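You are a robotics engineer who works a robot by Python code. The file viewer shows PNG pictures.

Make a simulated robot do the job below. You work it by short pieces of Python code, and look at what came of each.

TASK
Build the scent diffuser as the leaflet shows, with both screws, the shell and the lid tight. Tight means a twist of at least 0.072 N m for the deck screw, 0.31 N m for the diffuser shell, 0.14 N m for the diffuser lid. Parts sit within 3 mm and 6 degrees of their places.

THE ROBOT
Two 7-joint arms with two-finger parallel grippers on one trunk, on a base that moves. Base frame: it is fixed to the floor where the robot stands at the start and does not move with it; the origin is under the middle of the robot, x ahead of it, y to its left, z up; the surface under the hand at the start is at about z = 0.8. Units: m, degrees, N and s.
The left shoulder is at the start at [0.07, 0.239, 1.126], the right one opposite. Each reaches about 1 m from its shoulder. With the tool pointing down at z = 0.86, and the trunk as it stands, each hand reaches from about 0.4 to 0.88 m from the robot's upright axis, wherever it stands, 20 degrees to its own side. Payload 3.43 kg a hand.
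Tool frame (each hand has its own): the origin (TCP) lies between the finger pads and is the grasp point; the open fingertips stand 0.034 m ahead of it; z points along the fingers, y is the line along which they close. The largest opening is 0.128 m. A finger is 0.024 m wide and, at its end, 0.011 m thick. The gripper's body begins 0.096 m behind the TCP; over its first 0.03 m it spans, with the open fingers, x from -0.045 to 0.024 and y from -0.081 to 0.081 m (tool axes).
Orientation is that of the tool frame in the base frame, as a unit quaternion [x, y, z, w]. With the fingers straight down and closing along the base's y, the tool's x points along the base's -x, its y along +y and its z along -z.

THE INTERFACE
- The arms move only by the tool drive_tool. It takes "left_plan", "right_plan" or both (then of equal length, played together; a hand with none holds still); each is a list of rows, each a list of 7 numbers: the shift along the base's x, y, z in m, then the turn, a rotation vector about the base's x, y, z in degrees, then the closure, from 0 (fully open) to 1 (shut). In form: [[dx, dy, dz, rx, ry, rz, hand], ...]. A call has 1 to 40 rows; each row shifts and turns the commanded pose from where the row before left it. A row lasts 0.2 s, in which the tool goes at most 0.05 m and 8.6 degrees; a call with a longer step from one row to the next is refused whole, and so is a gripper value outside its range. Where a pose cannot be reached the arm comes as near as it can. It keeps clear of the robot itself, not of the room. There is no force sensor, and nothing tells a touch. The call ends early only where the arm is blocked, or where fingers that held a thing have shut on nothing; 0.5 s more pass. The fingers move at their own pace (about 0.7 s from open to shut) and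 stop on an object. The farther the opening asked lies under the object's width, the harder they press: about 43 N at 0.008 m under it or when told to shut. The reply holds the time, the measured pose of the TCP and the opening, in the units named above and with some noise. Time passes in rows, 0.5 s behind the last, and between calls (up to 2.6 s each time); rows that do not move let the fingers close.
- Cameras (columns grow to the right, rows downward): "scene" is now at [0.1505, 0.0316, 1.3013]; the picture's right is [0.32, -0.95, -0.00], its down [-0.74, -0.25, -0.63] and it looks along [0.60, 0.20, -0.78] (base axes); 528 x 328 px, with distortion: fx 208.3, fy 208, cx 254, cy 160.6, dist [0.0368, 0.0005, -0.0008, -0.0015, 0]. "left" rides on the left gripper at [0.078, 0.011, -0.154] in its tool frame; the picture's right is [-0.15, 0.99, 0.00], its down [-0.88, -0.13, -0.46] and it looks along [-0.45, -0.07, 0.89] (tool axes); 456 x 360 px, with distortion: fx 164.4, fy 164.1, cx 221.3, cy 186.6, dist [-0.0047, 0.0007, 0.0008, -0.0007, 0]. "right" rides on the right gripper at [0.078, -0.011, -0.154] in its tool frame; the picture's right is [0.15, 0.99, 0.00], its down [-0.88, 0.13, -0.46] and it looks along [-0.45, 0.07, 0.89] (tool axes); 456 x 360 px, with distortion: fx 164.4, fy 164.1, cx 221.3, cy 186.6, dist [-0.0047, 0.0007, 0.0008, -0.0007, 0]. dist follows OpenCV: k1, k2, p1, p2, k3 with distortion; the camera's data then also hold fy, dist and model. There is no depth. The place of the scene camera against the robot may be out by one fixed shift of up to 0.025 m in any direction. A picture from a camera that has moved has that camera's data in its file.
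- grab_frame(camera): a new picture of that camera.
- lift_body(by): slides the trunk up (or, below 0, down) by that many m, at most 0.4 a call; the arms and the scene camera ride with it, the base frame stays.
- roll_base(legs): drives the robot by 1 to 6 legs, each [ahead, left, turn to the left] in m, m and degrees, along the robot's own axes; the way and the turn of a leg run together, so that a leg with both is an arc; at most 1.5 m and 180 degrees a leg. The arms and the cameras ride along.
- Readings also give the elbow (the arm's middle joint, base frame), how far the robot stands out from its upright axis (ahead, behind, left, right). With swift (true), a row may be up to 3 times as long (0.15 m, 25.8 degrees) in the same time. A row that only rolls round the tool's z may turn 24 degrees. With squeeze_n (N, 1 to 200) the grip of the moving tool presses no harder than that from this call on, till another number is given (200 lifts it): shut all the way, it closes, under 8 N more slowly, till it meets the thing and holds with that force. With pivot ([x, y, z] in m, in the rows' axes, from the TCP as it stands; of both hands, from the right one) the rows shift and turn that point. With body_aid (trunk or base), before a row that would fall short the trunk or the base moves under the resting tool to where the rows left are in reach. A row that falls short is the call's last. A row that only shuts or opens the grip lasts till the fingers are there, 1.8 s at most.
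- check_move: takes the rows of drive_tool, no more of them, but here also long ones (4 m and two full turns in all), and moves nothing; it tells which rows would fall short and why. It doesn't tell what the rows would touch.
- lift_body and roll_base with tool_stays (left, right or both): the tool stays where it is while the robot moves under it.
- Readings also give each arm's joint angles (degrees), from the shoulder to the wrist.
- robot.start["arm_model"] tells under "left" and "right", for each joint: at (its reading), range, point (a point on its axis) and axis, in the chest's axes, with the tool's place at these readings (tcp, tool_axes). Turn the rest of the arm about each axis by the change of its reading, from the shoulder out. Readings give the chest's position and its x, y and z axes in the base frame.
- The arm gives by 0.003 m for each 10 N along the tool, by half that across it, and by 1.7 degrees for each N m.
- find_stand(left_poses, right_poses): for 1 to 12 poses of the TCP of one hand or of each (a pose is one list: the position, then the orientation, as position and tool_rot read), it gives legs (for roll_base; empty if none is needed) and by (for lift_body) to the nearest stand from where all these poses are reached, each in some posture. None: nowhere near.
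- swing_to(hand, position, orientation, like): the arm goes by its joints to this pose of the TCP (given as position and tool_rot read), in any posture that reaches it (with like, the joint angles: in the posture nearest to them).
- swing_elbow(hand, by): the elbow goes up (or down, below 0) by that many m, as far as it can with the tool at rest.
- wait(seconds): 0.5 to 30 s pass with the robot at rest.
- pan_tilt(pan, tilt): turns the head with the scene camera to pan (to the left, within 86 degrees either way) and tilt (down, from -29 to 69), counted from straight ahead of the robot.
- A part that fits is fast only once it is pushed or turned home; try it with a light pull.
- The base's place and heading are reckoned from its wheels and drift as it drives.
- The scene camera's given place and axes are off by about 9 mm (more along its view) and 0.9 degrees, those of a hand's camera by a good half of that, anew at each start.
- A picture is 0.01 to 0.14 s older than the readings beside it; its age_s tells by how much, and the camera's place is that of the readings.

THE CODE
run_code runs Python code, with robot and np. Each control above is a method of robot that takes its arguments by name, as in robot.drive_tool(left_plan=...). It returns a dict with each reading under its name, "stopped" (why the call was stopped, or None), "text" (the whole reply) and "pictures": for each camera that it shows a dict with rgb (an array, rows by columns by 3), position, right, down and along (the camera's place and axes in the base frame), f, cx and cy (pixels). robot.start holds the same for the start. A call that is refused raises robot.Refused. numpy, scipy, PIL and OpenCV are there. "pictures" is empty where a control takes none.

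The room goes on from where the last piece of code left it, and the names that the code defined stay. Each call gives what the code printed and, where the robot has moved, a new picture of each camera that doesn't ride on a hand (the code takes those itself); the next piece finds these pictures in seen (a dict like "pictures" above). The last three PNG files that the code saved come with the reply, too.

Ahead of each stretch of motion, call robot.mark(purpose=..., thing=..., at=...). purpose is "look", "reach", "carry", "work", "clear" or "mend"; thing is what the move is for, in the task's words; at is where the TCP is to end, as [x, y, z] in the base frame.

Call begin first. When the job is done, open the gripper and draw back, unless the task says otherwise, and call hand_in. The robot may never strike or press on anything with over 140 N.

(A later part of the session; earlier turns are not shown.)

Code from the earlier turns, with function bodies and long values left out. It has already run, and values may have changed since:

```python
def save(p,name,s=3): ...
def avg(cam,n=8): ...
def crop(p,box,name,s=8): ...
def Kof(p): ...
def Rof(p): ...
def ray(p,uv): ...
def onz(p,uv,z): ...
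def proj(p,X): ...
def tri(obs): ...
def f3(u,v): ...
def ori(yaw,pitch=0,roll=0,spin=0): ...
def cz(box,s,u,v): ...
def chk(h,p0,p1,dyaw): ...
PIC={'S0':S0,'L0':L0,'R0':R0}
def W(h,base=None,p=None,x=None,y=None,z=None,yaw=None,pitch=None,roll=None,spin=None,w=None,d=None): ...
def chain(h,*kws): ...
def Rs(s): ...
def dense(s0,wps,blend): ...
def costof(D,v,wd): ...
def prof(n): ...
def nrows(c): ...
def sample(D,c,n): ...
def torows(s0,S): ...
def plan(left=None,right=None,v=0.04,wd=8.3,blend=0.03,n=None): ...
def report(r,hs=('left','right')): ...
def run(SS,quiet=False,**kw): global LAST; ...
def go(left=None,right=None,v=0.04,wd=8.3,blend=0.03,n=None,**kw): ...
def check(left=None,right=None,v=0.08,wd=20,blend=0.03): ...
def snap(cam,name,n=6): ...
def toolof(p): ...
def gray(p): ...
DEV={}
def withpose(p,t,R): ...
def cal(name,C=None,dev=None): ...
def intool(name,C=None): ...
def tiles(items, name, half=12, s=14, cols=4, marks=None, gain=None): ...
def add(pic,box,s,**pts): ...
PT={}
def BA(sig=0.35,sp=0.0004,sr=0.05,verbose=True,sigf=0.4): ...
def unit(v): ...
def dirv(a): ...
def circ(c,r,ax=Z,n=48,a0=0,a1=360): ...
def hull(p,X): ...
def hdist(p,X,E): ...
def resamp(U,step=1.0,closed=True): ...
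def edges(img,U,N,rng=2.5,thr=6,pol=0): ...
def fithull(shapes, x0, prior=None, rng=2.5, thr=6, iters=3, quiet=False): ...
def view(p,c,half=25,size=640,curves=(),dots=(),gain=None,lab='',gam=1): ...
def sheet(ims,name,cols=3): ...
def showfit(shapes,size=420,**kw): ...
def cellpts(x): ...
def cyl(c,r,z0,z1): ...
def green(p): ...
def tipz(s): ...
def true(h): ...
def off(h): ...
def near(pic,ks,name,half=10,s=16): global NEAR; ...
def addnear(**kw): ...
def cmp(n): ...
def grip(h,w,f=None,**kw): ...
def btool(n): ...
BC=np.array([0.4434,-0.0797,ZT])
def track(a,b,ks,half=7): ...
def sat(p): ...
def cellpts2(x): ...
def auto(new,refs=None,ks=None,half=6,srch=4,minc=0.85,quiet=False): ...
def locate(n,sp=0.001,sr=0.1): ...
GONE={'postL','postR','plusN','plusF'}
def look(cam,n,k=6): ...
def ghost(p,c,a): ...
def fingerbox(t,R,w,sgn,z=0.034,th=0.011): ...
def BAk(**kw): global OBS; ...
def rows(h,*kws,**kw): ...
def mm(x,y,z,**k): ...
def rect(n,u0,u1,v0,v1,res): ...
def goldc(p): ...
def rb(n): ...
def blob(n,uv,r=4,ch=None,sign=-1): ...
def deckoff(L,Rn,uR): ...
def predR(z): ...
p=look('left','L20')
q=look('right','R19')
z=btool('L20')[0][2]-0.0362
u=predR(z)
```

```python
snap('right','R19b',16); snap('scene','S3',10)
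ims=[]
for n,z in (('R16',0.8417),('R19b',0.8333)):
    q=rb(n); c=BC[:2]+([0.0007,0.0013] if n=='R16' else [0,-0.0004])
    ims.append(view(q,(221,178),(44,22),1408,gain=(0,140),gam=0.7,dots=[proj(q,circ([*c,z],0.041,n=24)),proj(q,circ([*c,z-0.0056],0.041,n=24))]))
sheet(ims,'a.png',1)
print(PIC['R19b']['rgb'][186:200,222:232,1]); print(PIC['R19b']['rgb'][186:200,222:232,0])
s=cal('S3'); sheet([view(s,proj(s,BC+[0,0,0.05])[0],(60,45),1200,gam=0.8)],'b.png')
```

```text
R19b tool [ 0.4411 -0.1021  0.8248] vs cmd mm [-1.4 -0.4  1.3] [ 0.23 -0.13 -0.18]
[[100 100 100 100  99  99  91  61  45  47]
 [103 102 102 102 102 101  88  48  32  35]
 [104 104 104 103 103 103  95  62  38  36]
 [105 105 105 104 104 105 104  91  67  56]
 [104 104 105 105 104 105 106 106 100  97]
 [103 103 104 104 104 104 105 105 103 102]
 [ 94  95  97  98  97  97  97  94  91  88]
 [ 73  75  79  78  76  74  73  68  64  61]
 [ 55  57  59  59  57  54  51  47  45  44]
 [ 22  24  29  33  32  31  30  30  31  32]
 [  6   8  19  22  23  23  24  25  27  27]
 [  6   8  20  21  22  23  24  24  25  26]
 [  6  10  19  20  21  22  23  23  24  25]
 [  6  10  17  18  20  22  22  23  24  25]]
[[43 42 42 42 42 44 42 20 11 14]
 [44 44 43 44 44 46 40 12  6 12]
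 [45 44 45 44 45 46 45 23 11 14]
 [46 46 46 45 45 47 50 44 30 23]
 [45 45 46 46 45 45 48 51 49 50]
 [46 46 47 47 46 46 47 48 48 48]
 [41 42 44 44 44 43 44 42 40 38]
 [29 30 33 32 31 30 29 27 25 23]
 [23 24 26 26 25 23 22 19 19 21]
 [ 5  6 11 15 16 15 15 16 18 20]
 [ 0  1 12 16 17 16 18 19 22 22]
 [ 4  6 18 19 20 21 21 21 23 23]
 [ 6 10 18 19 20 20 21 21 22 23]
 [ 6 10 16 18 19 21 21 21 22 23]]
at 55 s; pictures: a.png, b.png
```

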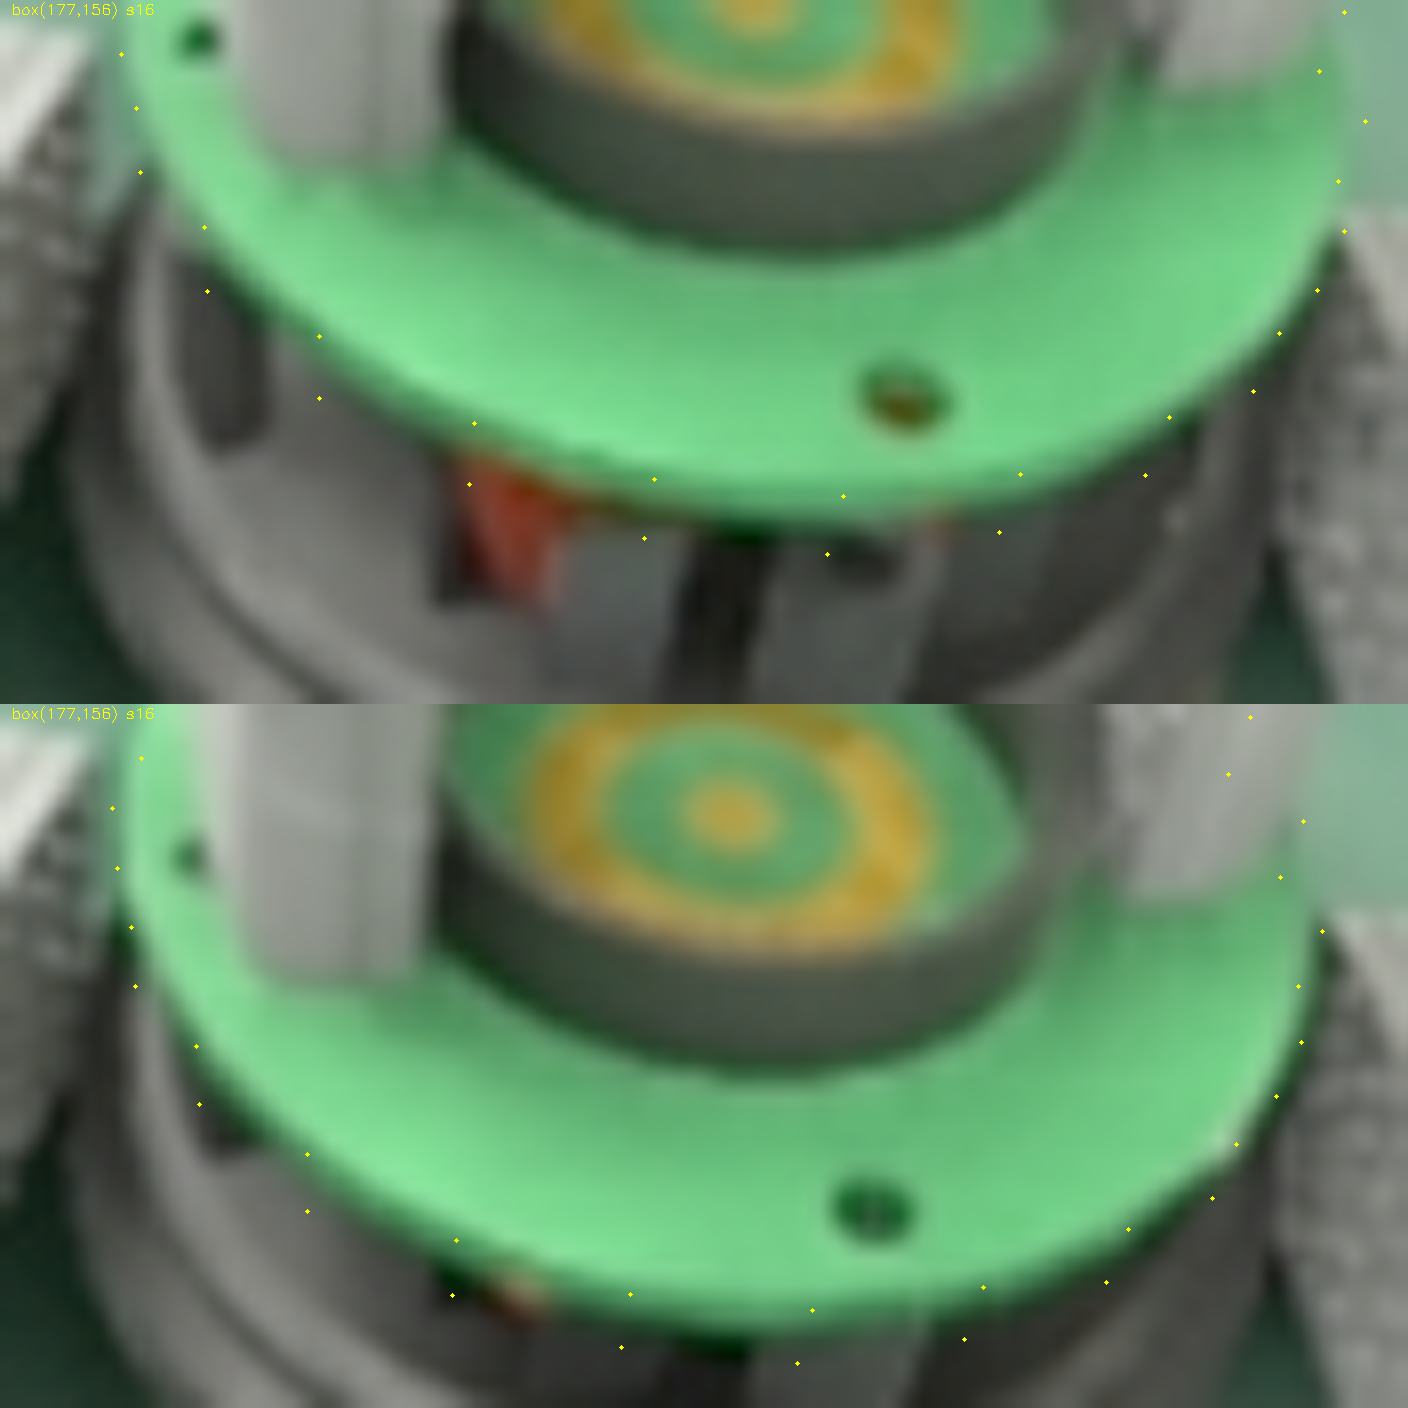

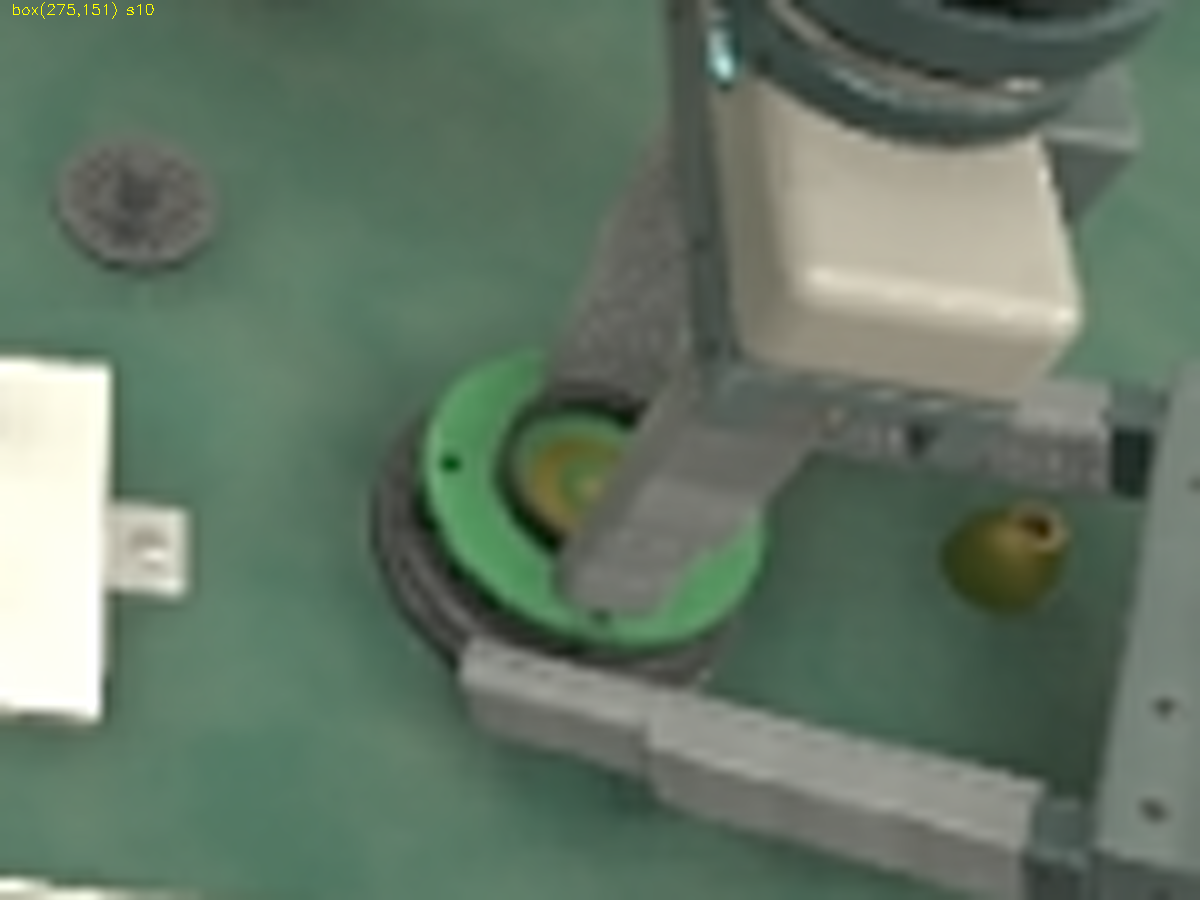

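```python
PIC['Ravg']=dict(PIC['R4']); PIC['Ravg']['rgb']=np.mean([PIC[n]['rgb'] for n in ('R4','R10','R15')],0).astype(np.uint8); DEV['Ravg']=DEV['R4']
ims=[]
for sg,ns in ((-1,('Ravg','R3','R2','L0','L12','L6')),(1,('Ravg','R3','R2','L0','L4','L8'))):
    for n in ns:
        q=cal(n); b0=BC.copy()
        if n in ('L0','R0','R2','R3'): b0[:2]=(PT['postL']+PT['postR'])[:2]/2
        c=b0+sg*dirv(8.2)*0.0356
        ims.append(view(q,proj(q,c+[0,0,0.03])[0],8,400,gain=(10,100 if n[0]=='R' else 150),lab=n,curves=[proj(q,circ([*c[:2],0.8277],0.0035)),proj(q,circ([*c[:2],0.8327],0.0012))]))
sheet(ims,'a.png',3)
```

```text
at 55 s; pictures: a.png
```

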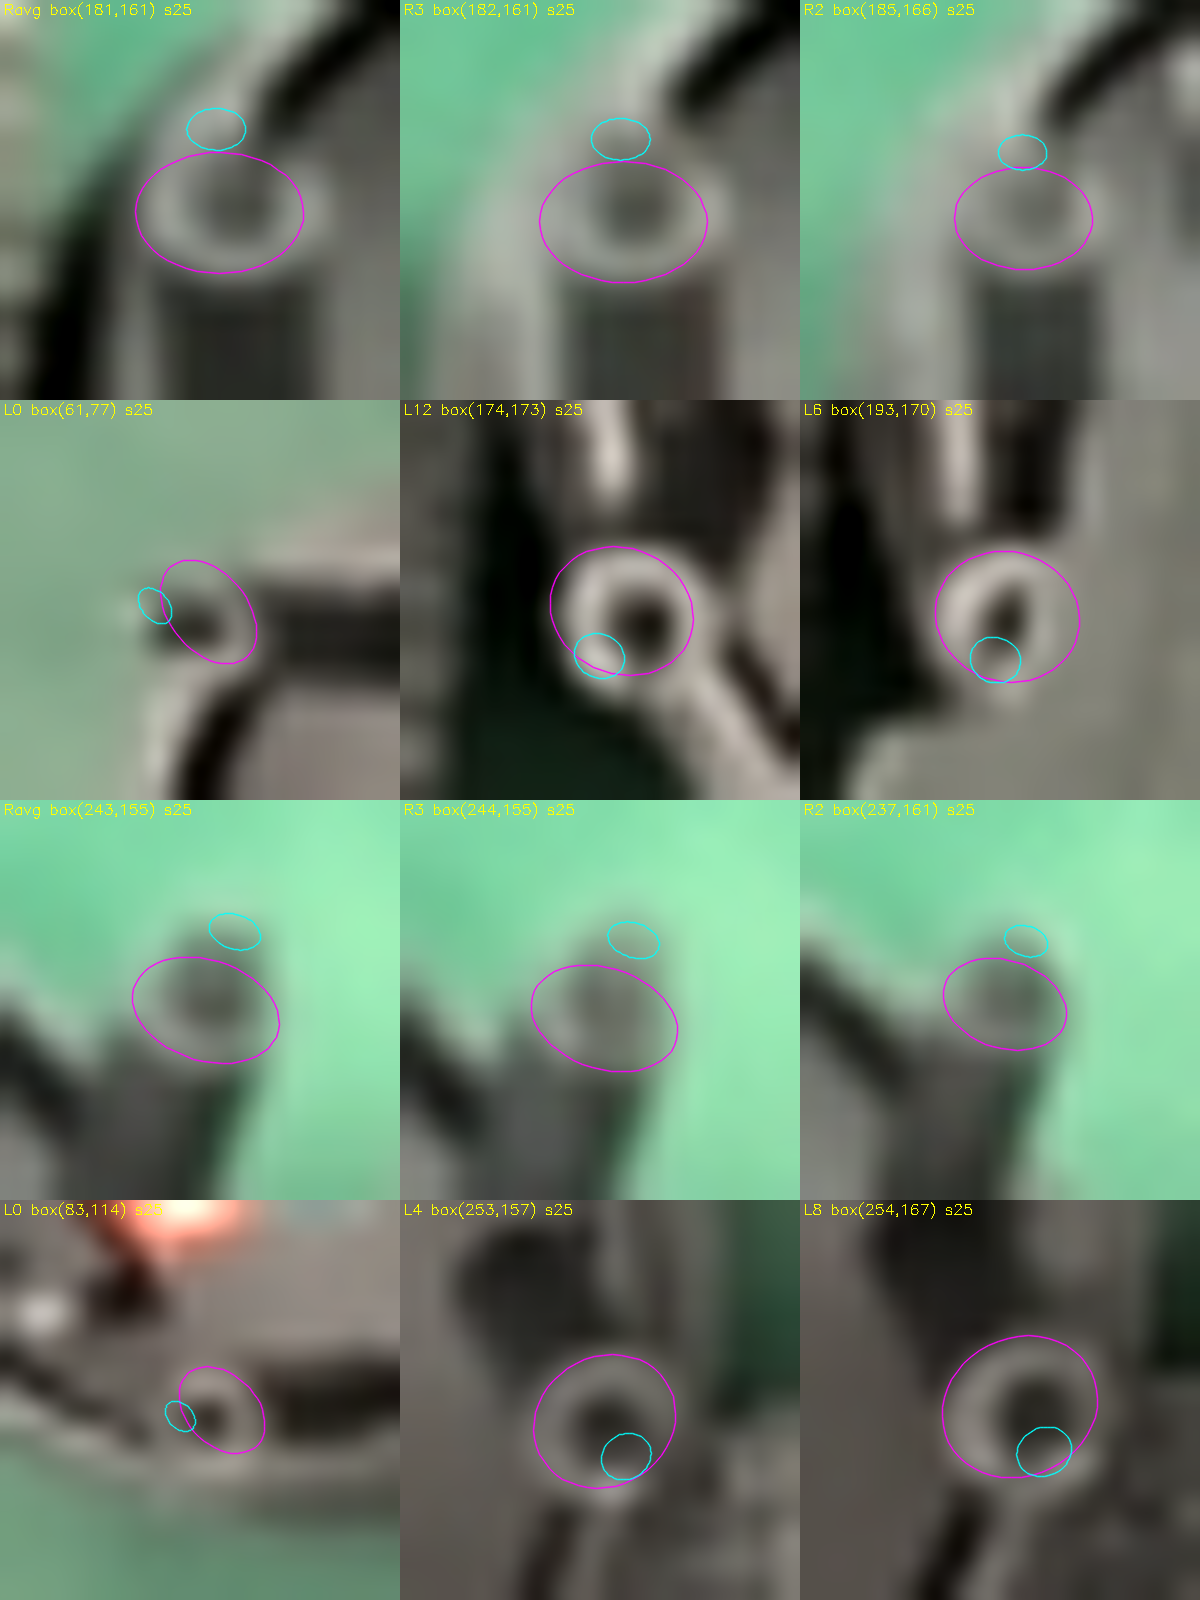

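```python
robot.mark(purpose='mend',thing='deck',at=[BC[0],BC[1],0.882])
r=rows('left',mm(0,0,4),mm(0,0,4),mm(0,0,0,w=0.052),mm(0,0,5),mm(0,0,7),mm(0,0,3))
p=look('left','L21'); q=look('right','R20')
def deckc(L,Rn,z):
    p=cal(L); q=rb(Rn); out=[]
    for X,kw in (([*BC[:2],z],1),([*PT['pR'][:2],z],0)):
        a=blob(L,proj(p,X)[0],ch=goldc(p),sign=1) if kw else blob(L,proj(p,X)[0],2.6)
        b=blob(Rn,proj(q,X)[0],ch=goldc(q),sign=1) if kw else blob(Rn,proj(q,X)[0],4)
        Y,e=tri([(p,a),(q,b)]); print(np.round((Y-X)[:2]*1e3,2),Y[2],e)
deckc('L21','R20',0.832)
sheet([view(p,(221,175),45,720,gain=(10,200)),view(q,(221,170),45,720,gain=(10,170),dots=[predR(0.8307)])],'a.png')
```

```text
left t 57.1 pos [0.4446, -0.0805, 0.8829] err mm [-0.6 -0.  -0.6] deg [ 0.08  0.09 -0.09] w 0.0518 j [85.7, 6.2, -86.4, 111.9, 87.1, -94.5, 23.6]
L21 tool [ 0.4434 -0.0811  0.8844] vs cmd mm [-1.8 -0.7  0.9] [-0.03  0.07  0.09]
L21 n 7 med err 0.20 []
L21 BA-cmd [-1.   1.  -0.8] cam-cmd [-1.8 -0.7  0.9] read-cmd [-0.6 -0.  -0.6]
   tcp [ 0.4442 -0.0795  0.8827] rot err [ 0.04  0.08 -0.01]
R20 tool [ 0.4412 -0.1035  0.8238] vs cmd mm [-1.3 -1.9  0.2] [ 0.09  0.   -0.22]
R20 n 8 med err 0.36 []
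R20 BA-cmd [-1.8 -0.8  1.1] cam-cmd [-1.3 -1.9  0.2] read-cmd [-1.7 -0.8  1.7]
   tcp [ 0.4407 -0.1025  0.8246] rot err [ 0.17  0.09 -0.17]
[ 0.57 -0.48] 0.8310476285734736 [array([-0.48, -0.09]), array([0.59, 0.06])]
[ 0.45 -0.24] 0.8309504518289 [array([-0.38, -0.1 ]), array([0.57, 0.04])]
at 57 s; pictures: scene, a.png
```

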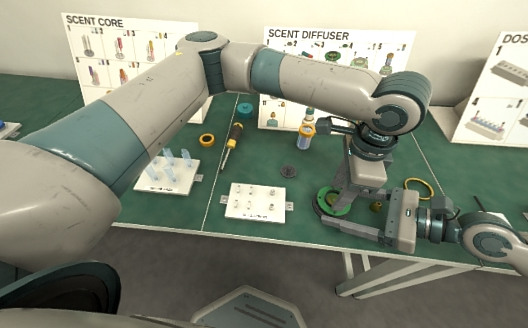

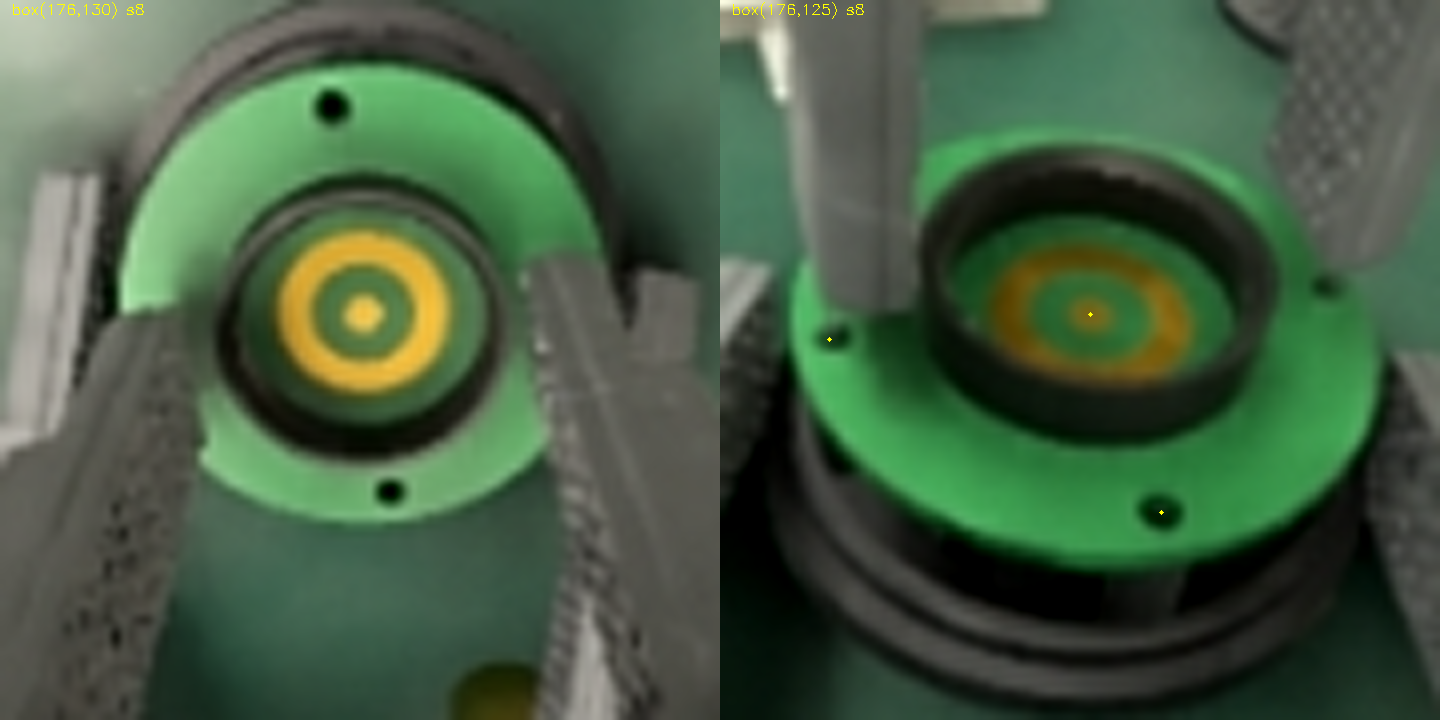

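```python
ims=[]
for k in ('scrN','scrF'):
    for n in ('R3','R15','L21','L15','L10'):
        q=cal(n); c=PT[k]
        ims.append(view(q,proj(q,c-[0,0,0.007])[0],14 if n in('L21',) else 10,300,lab=n,dots=[proj(q,[[c[0]+0.008,c[1],z] for z in (0.807,0.812,0.817,0.822,0.827)])] if n[0]=='R' else []))
sheet(ims,'a.png',5)
```

```text
at 57 s; pictures: a.png
```

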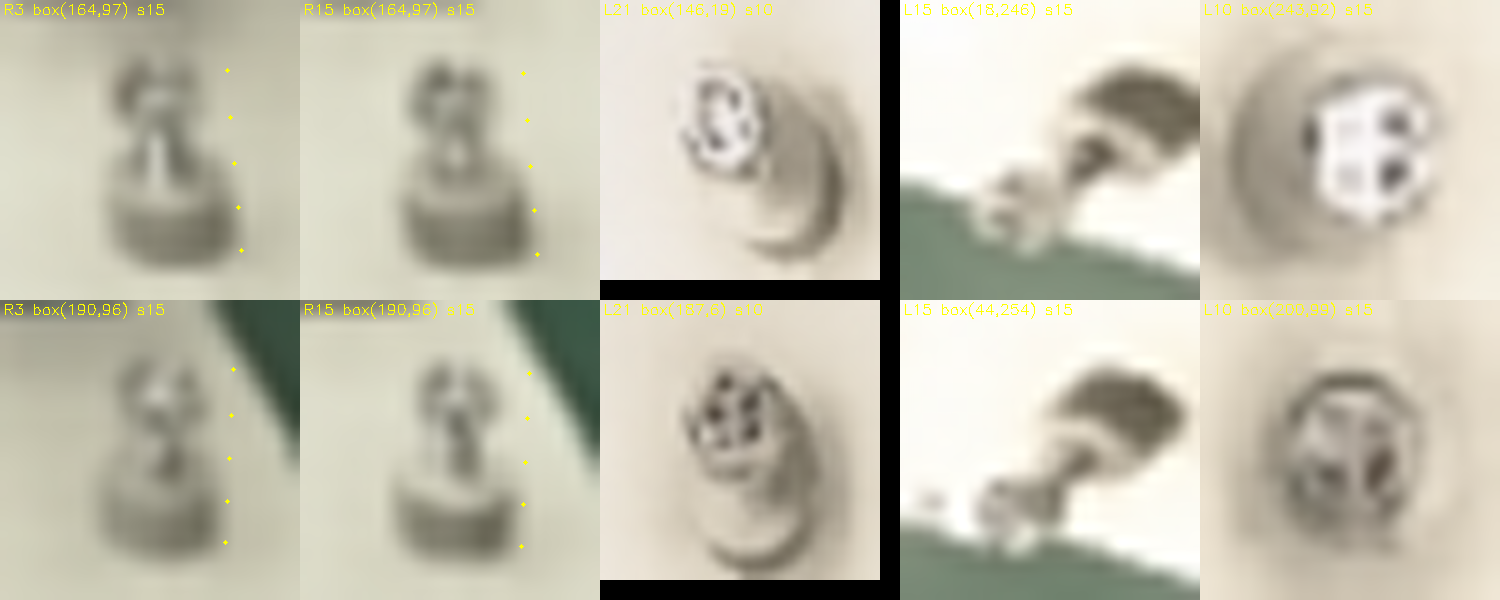

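```python
GONE|={'pL','pR','pN','pF','pinF','kNL','kFL','kFR','kNR'}
sF=PT['scrF'].copy(); sN=PT['scrN'].copy()
robot.mark(purpose='reach',thing='deck screw',at=[sF[0],sF[1],0.857])
r=go(left=[dict(z=0.892),dict(p=[sF[0]+0.0013,sF[1]+0.0005,0.892],yaw=-77,w=0.02),dict(z=0.864)],v=0.03,blend=0.015)
p=look('left','L22'); q=look('right','R21',10)
t,R=btool('L22'); print('screw in tool',(sF-t)@R,sF-t, q['position'])
sheet([view(p,(221,175),30,720,dots=[proj(p,[sF,[*sF[:2],0.807]])]),view(q,(221,170),45,720,gain=(10,170),curves=[proj(rb('R21'),circ([*BC[:2],0.8425],0.0235))])],'a.png')
```

```text
left t 59.4 pos [0.4247, 0.0721, 0.8617] err mm [-1.6 -1.1 -2.3] deg [ 0.18 -0.14 -0.18] w 0.019 j [82.7, 27.4, -86.4, 130.4, 85.0, -94.4, 25.5]
L22 tool [0.4243 0.0715 0.8636] vs cmd mm [-1.9 -1.7 -0.4] [ 0.12 -0.02 -0.05]
L22 n 5 med err 0.16 []
L22 BA-cmd [-2.  -0.2  1.2] cam-cmd [-1.9 -1.7 -0.4] read-cmd [-1.6 -1.1 -2.3]
   tcp [0.4242 0.073  0.8652] rot err [ 0.17  0.01 -0.  ]
R21 tool [ 0.4409 -0.1036  0.8237] vs cmd mm [-1.6 -1.9  0.2] [ 0.06  0.01 -0.26]
R21 n 11 med err 0.27 [('c3', np.float64(1.9))]
R21 BA-cmd [-2.2 -1.7  1.7] cam-cmd [-1.6 -1.9  0.2] read-cmd [-2.  -0.9  1.7]
   tcp [ 0.4404 -0.1033  0.8252] rot err [ 0.14  0.06 -0.17]
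screw in tool [-0.0005  0.0006  0.0419] [ 0.0007 -0.0003 -0.0419] [ 0.4128 -0.2072  0.9581]
at 59 s; pictures: scene, a.png
```

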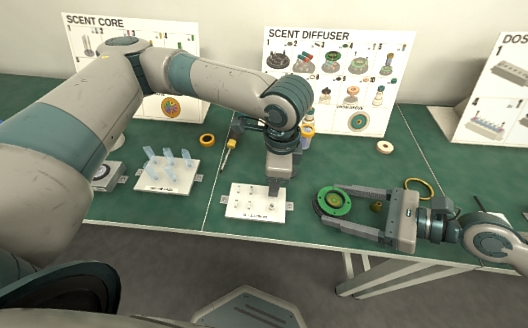

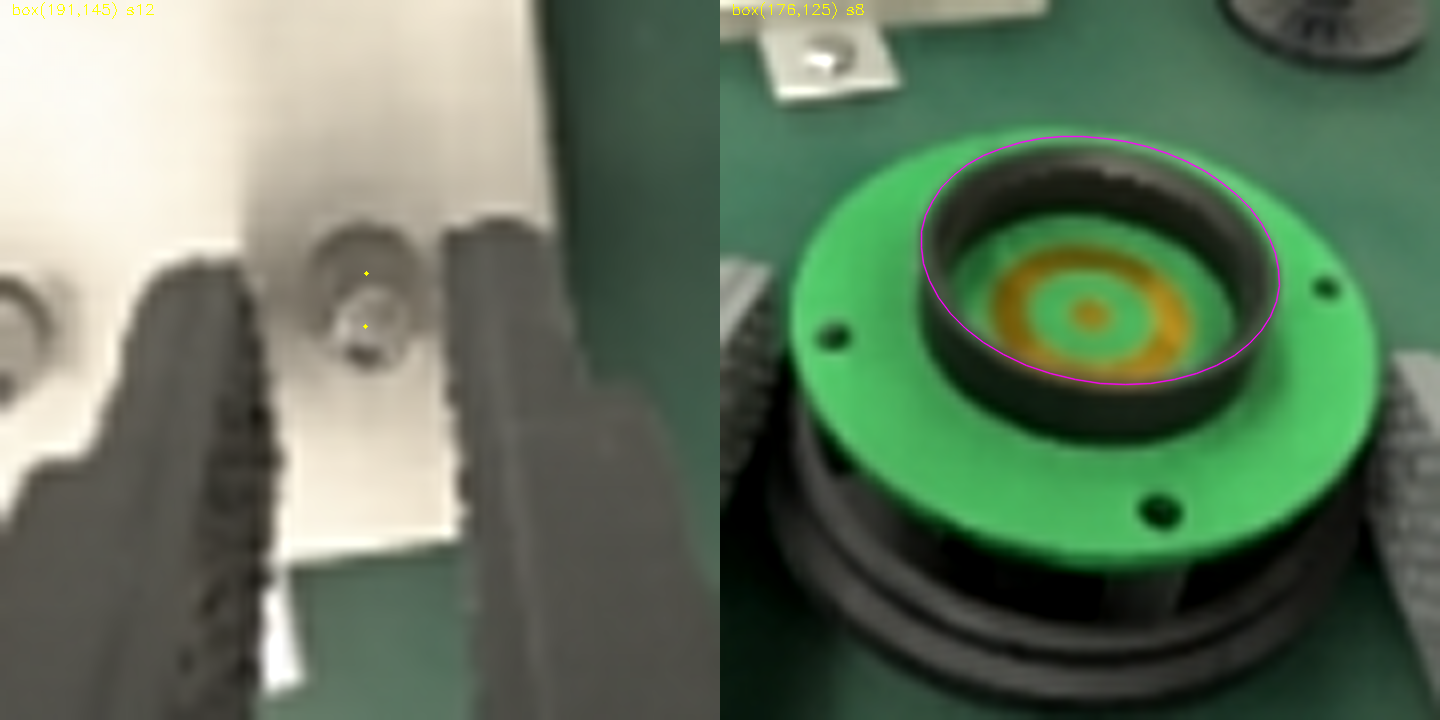

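```python
r=rows('left',mm(1.0,-0.2,-2.5),mm(0,0,-3.5),mm(0,0,-1.5))
p=look('left','L23'); q=look('right','R22',8)
t,R=btool('L23'); print('screw in tool',(sF-t)@R,sF-t)
sheet([view(p,(221,175),30,720,dots=[proj(p,[sF,[*sF[:2],0.807]])]),view(q,proj(q,sF)[0],18,720,curves=[proj(q,fingerbox(t,R,0.019,s)) for s in (1,-1)])],'a.png')
```

```text
left t 60.4 pos [0.4259, 0.0733, 0.8558] err mm [-1.4  0.3 -0.7] deg [ 0.18 -0.14 -0.18] w 0.019 j [82.1, 27.6, -86.9, 130.0, 84.1, -94.2, 25.0]
L23 tool [0.4261 0.0722 0.858 ] vs cmd mm [-1.2 -0.8  1.5] [ 0.08  0.02 -0.09]
L23 n 5 med err 0.18 []
L23 BA-cmd [-1.3  0.7  2.3] cam-cmd [-1.2 -0.8  1.5] read-cmd [-1.4  0.3 -0.7]
   tcp [0.426  0.0737 0.8588] rot err [ 0.13  0.06 -0.03]
R22 tool [ 0.4409 -0.1036  0.8237] vs cmd mm [-1.6 -1.9  0.2] [ 0.06  0.01 -0.25]
R22 n 10 med err 0.32 []
R22 BA-cmd [-2.2 -1.6  1.6] cam-cmd [-1.6 -1.9  0.2] read-cmd [-2.  -0.8  1.7]
   tcp [ 0.4403 -0.1032  0.8251] rot err [ 0.13  0.05 -0.16]
screw in tool [-0.0008 -0.0012  0.0355] [-0.001  -0.001  -0.0355]
at 60 s; pictures: scene, a.png
```

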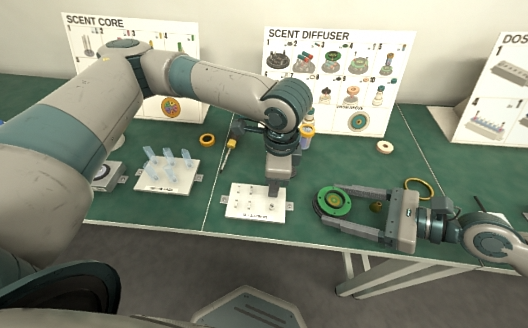

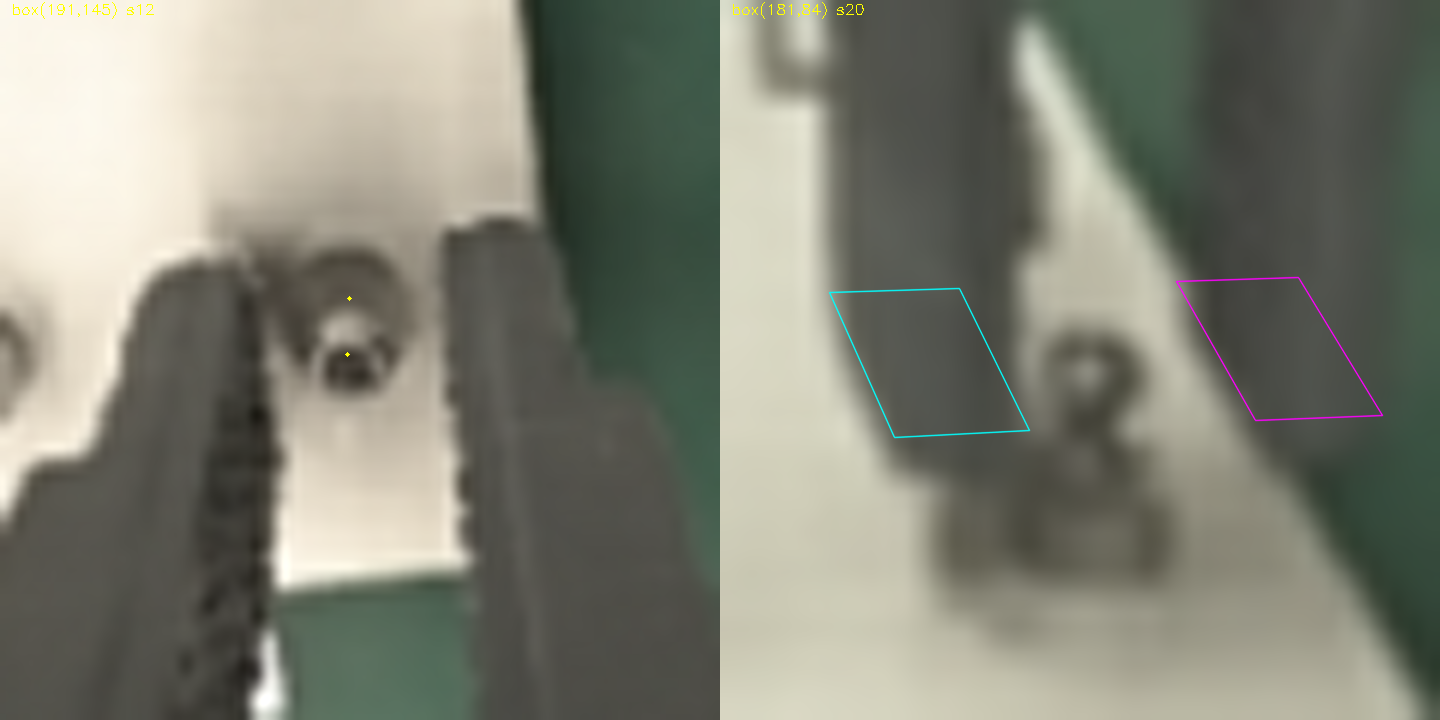

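```python
r=rows('left',mm(-0.8,-0.3,-0.8),mm(0,0,0),dict(w=0),squeeze_n=15)
snap('left','L24')
assert 0.005<r['left_width']<0.01
def bnow(X,n):
    a=cal('R4'); b=cal(n); return b['position']+Rof(b)@(Rof(a).T@(np.array(X)-a['position']))
hR=bnow(PT['pR'],'R22'); print(hR)
robot.mark(purpose='carry',thing='deck screw',at=[hR[0],hR[1],0.875])
r=go(left=[dict(z=0.905),dict(p=[hR[0]+0.001,hR[1]+0.0003,0.905],yaw=-62),dict(z=0.889)],v=0.025,blend=0.012)
p=look('left','L25',8); q=look('right','R23',10)
sheet([view(p,(221,175),30,720),view(q,(236,160),30,720,gain=(5,200))],'a.png')
```

```text
left t 61.7 pos [0.4264, 0.0719, 0.8554] err mm [-0.1 -0.8 -0.3] deg [ 0.32  0.04 -0.02] w 0.0081 j [82.1, 27.4, -86.9, 130.0, 84.2, -94.2, 25.1]
L24 tool [0.4251 0.0716 0.8571] vs cmd mm [-1.4 -1.1  1.4] [ 0.17  0.11 -0.07]
[ 0.4491 -0.1136  0.8282]
left t 64.6 pos [0.4485, -0.1136, 0.8896] err mm [-1.6 -0.3  0.6] deg [ 0.18  0.29 -0.01] w 0.0081 j [86.4, 1.9, -86.3, 106.7, 87.7, -94.6, 42.6]
L25 tool [ 0.4482 -0.1137  0.8892] vs cmd mm [-1.9 -0.4  0.2] [0.23 0.24 0.01]
L25 n 5 med err 0.31 [('ring', np.float64(3.5))]
L25 BA-cmd [-1.9  0.6  0.7] cam-cmd [-1.9 -0.4  0.2] read-cmd [-1.6 -0.3  0.6]
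   tcp [ 0.4482 -0.1128  0.8897] rot err [ 0.2   0.2  -0.03]
R23 tool [ 0.4407 -0.1035  0.8238] vs cmd mm [-1.8 -1.8  0.2] [ 0.09  0.   -0.22]
R23 n 11 med err 0.36 [('c4', np.float64(3.2))]
R23 BA-cmd [-2.4 -1.4  1.1] cam-cmd [-1.8 -1.8  0.2] read-cmd [-2.2 -0.8  1.7]
   tcp [ 0.4401 -0.1031  0.8246] rot err [ 0.15  0.17 -0.19]
at 65 s; pictures: scene, a.png
```

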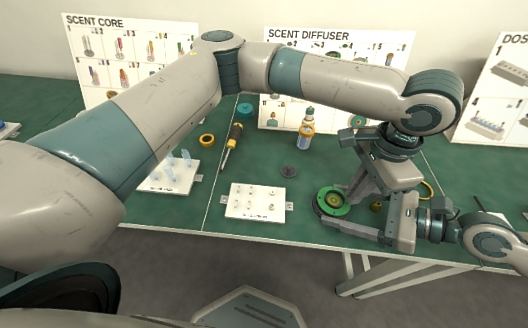

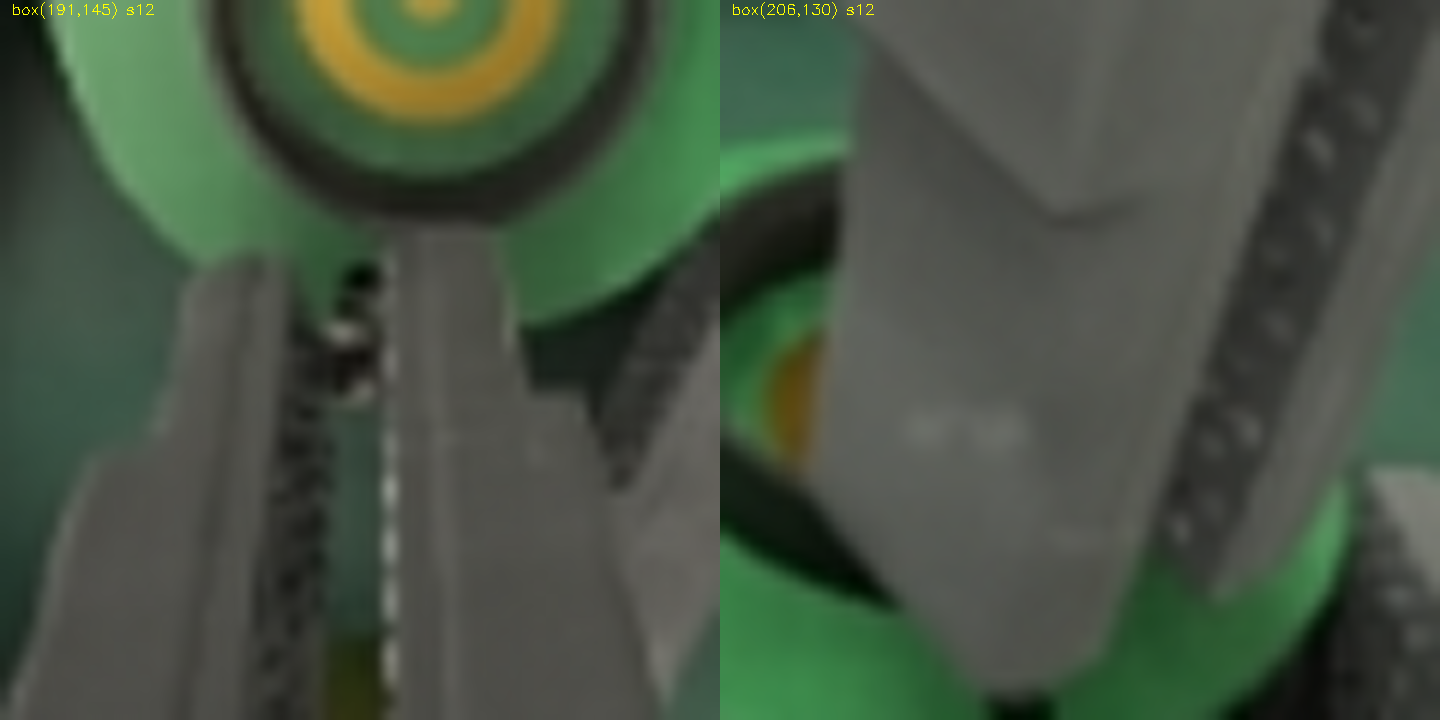

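```python
r=go(left=[dict(d=[0.0003,-0.0003,-0.003],yaw=-110)])
p=look('left','L26',8); q=look('right','R24',10)
sheet([view(p,(221,175),30,720),view(q,(236,170),30,720,gain=(5,200))],'a.png')
snap('scene','S4'); s=cal('S4'); sheet([view(s,proj(s,BC+[0,-0.05,0.1])[0],(70,55),1120,gam=0.8)],'b.png')
```

```text
left t 66.8 pos [0.4489, -0.1126, 0.885] err mm [-1.5  1.  -1. ] deg [0.03 0.16 0.05] w 0.0081 j [86.4, 2.0, -86.8, 106.9, 87.4, -93.8, -5.3]
L26 tool [ 0.4483 -0.1136  0.8869] vs cmd mm [-2.1  0.   0.9] [-0.14  0.15  0.16]
L26 n 6 med err 0.13 []
L26 BA-cmd [-1.4  1.3 -0.6] cam-cmd [-2.1  0.   0.9] read-cmd [-1.5  1.  -1. ]
   tcp [ 0.449  -0.1123  0.8854] rot err [-0.11  0.13  0.12]
R24 tool [ 0.4407 -0.1036  0.8238] vs cmd mm [-1.8 -1.9  0.2] [ 0.09  0.   -0.19]
R24 n 10 med err 0.31 [('c4', np.float64(1.5))]
R24 BA-cmd [-2.3 -2.2  1.6] cam-cmd [-1.8 -1.9  0.2] read-cmd [-2.2 -0.8  1.7]
   tcp [ 0.4402 -0.1038  0.8252] rot err [ 0.13  0.06 -0.17]
at 67 s; pictures: scene, a.png, b.png
```

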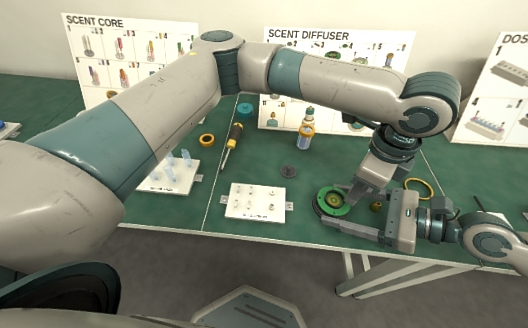

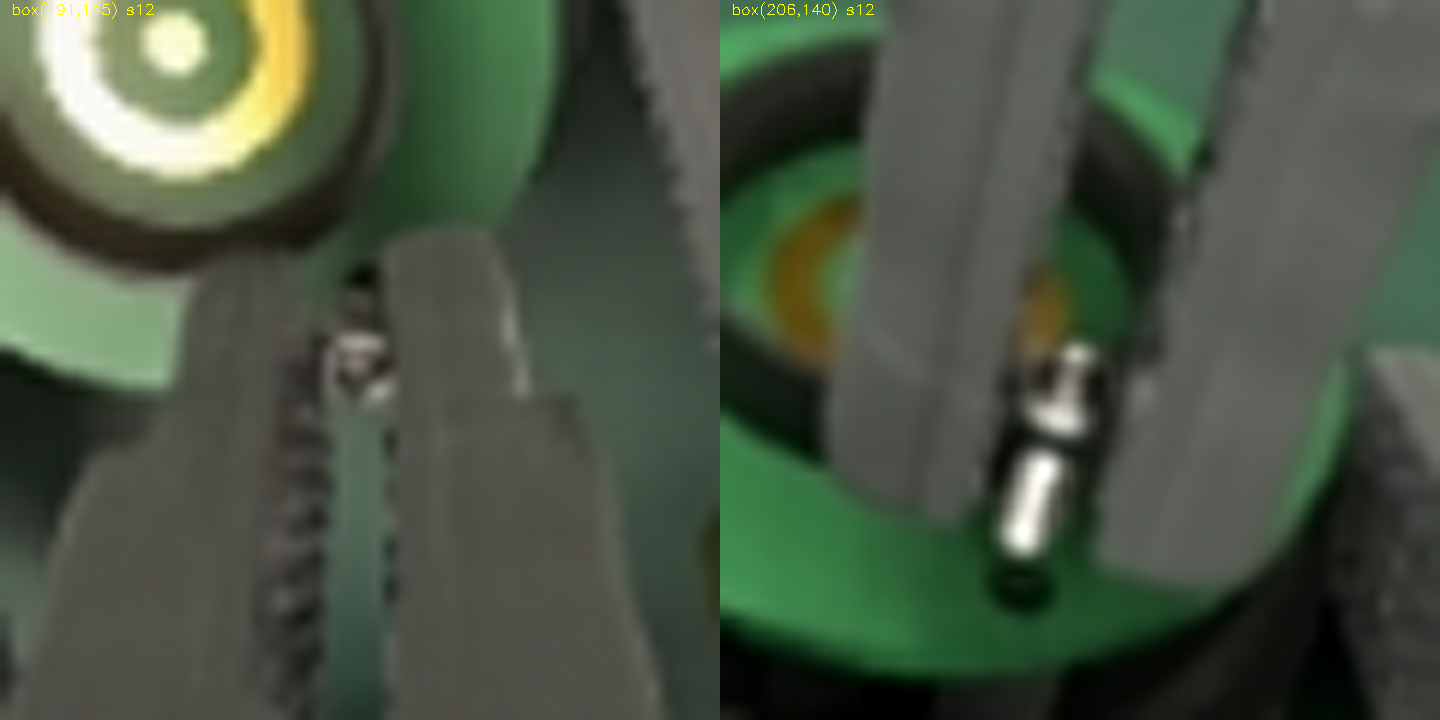

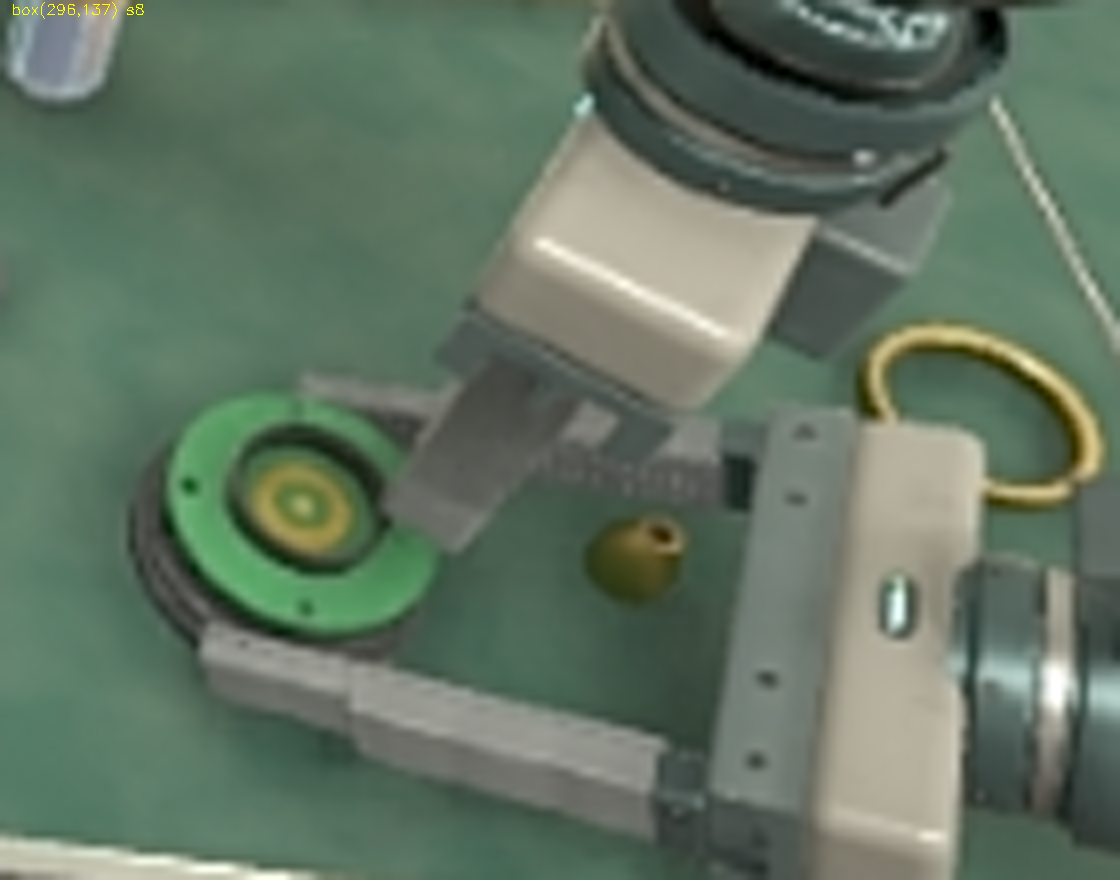

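```python
p=cal('L26'); q=cal('R24')
H,e=tri([(p,cz((191,145),12,358,368)),(q,cz((146,140),12,1060,388))]); print('head',H,e)
gc=onz(p,blob('L26',cz((191,145),12,175,45),ch=PIC['L26']['rgb'][...,0],sign=1),0.831); print('centre by left',gc,'by right',bnow([*BC[:2],0.831],'R24'))
hRl=gc+(PT['pR']-[*BC[:2],PT['pR'][2]]); hRr=onz(q,cz((146,140),12,1022,587),0.8315); print(hRl,hRr)
t,R=btool('L26'); print('head in tool',(H-t)@R)
def scr(p,c,zb,L): return [hull(p,cyl(c,0.004,zb,zb+0.003))[0],hull(p,cyl(c,0.002,zb-L,zb))[0]]
sheet([view(p,(221,172),15,720,curves=scr(p,H,H[2]-0.0015,0.014)+[proj(p,circ(hRl,0.00225))],gain=(0,180)),view(q,(233,180),15,720,gain=(0,180),curves=scr(q,H,H[2]-0.0015,0.014))],'a.png')
```

```text
head [ 0.4484 -0.113   0.854 ] [array([-0.28,  0.03]), array([0.37, 0.13])]
centre by left [ 0.4442 -0.0796  0.831 ] by right [ 0.4442 -0.0803  0.8316]
[ 0.4491 -0.1135  0.831 ] [ 0.4489 -0.1143  0.8315]
head in tool [-0.0008 -0.0004  0.0314]
at 67 s; pictures: a.png
```

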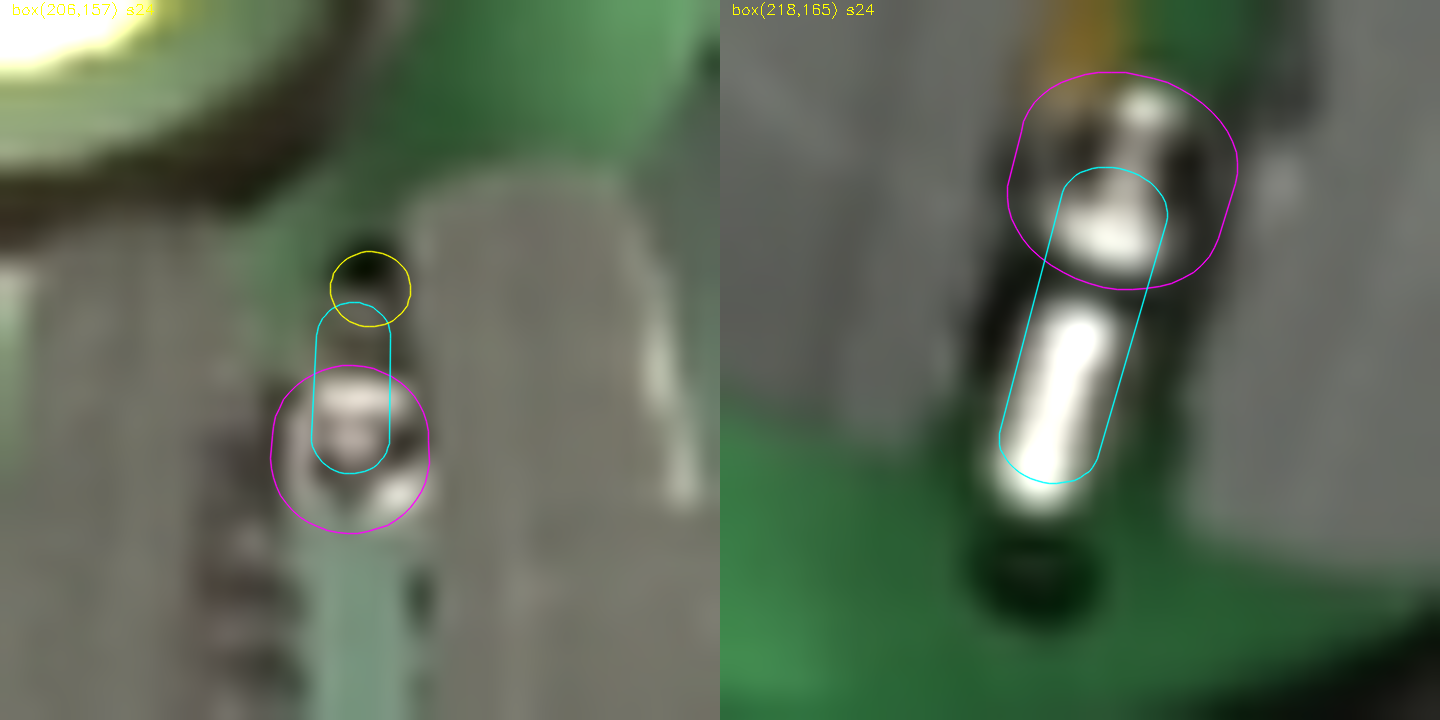

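```python
r=rows('left',mm(0.6,-0.6,-1),mm(0,0,-2),mm(0,0,-2.5),mm(0,0,-2.5),mm(0,0,-1.5))
p=look('left','L27',8); q=look('right','R25',10)
sheet([view(p,(221,172),20,720,gain=(0,180)),view(q,(233,180),20,720,gain=(0,180),curves=[proj(rb('R25'),circ([*PT['pR'][:2],0.831],0.00225))])],'a.png')
```

```text
left t 68.0 pos [0.4496, -0.1152, 0.878] err mm [-1.4 -1.   1.5] deg [0.12 0.23 0.05] w 0.0081 j [85.9, 1.9, -87.4, 106.5, 86.7, -93.5, -5.5]
L27 tool [ 0.449  -0.1159  0.879 ] vs cmd mm [-2.  -1.6  2.5] [-0.09  0.09  0.16]
L27 n 6 med err 0.10 []
L27 BA-cmd [-1.5  0.9  1.7] cam-cmd [-2.  -1.6  2.5] read-cmd [-1.4 -1.   1.5]
   tcp [ 0.4495 -0.1134  0.8782] rot err [-0.02  0.12  0.11]
R25 tool [ 0.4407 -0.1036  0.8238] vs cmd mm [-1.8 -1.9  0.2] [ 0.09 -0.   -0.18]
R25 n 10 med err 0.31 []
R25 BA-cmd [-2.3 -2.3  1.7] cam-cmd [-1.8 -1.9  0.2] read-cmd [-2.2 -0.8  1.7]
   tcp [ 0.4402 -0.1039  0.8252] rot err [ 0.12  0.06 -0.16]
at 68 s; pictures: scene, a.png
```

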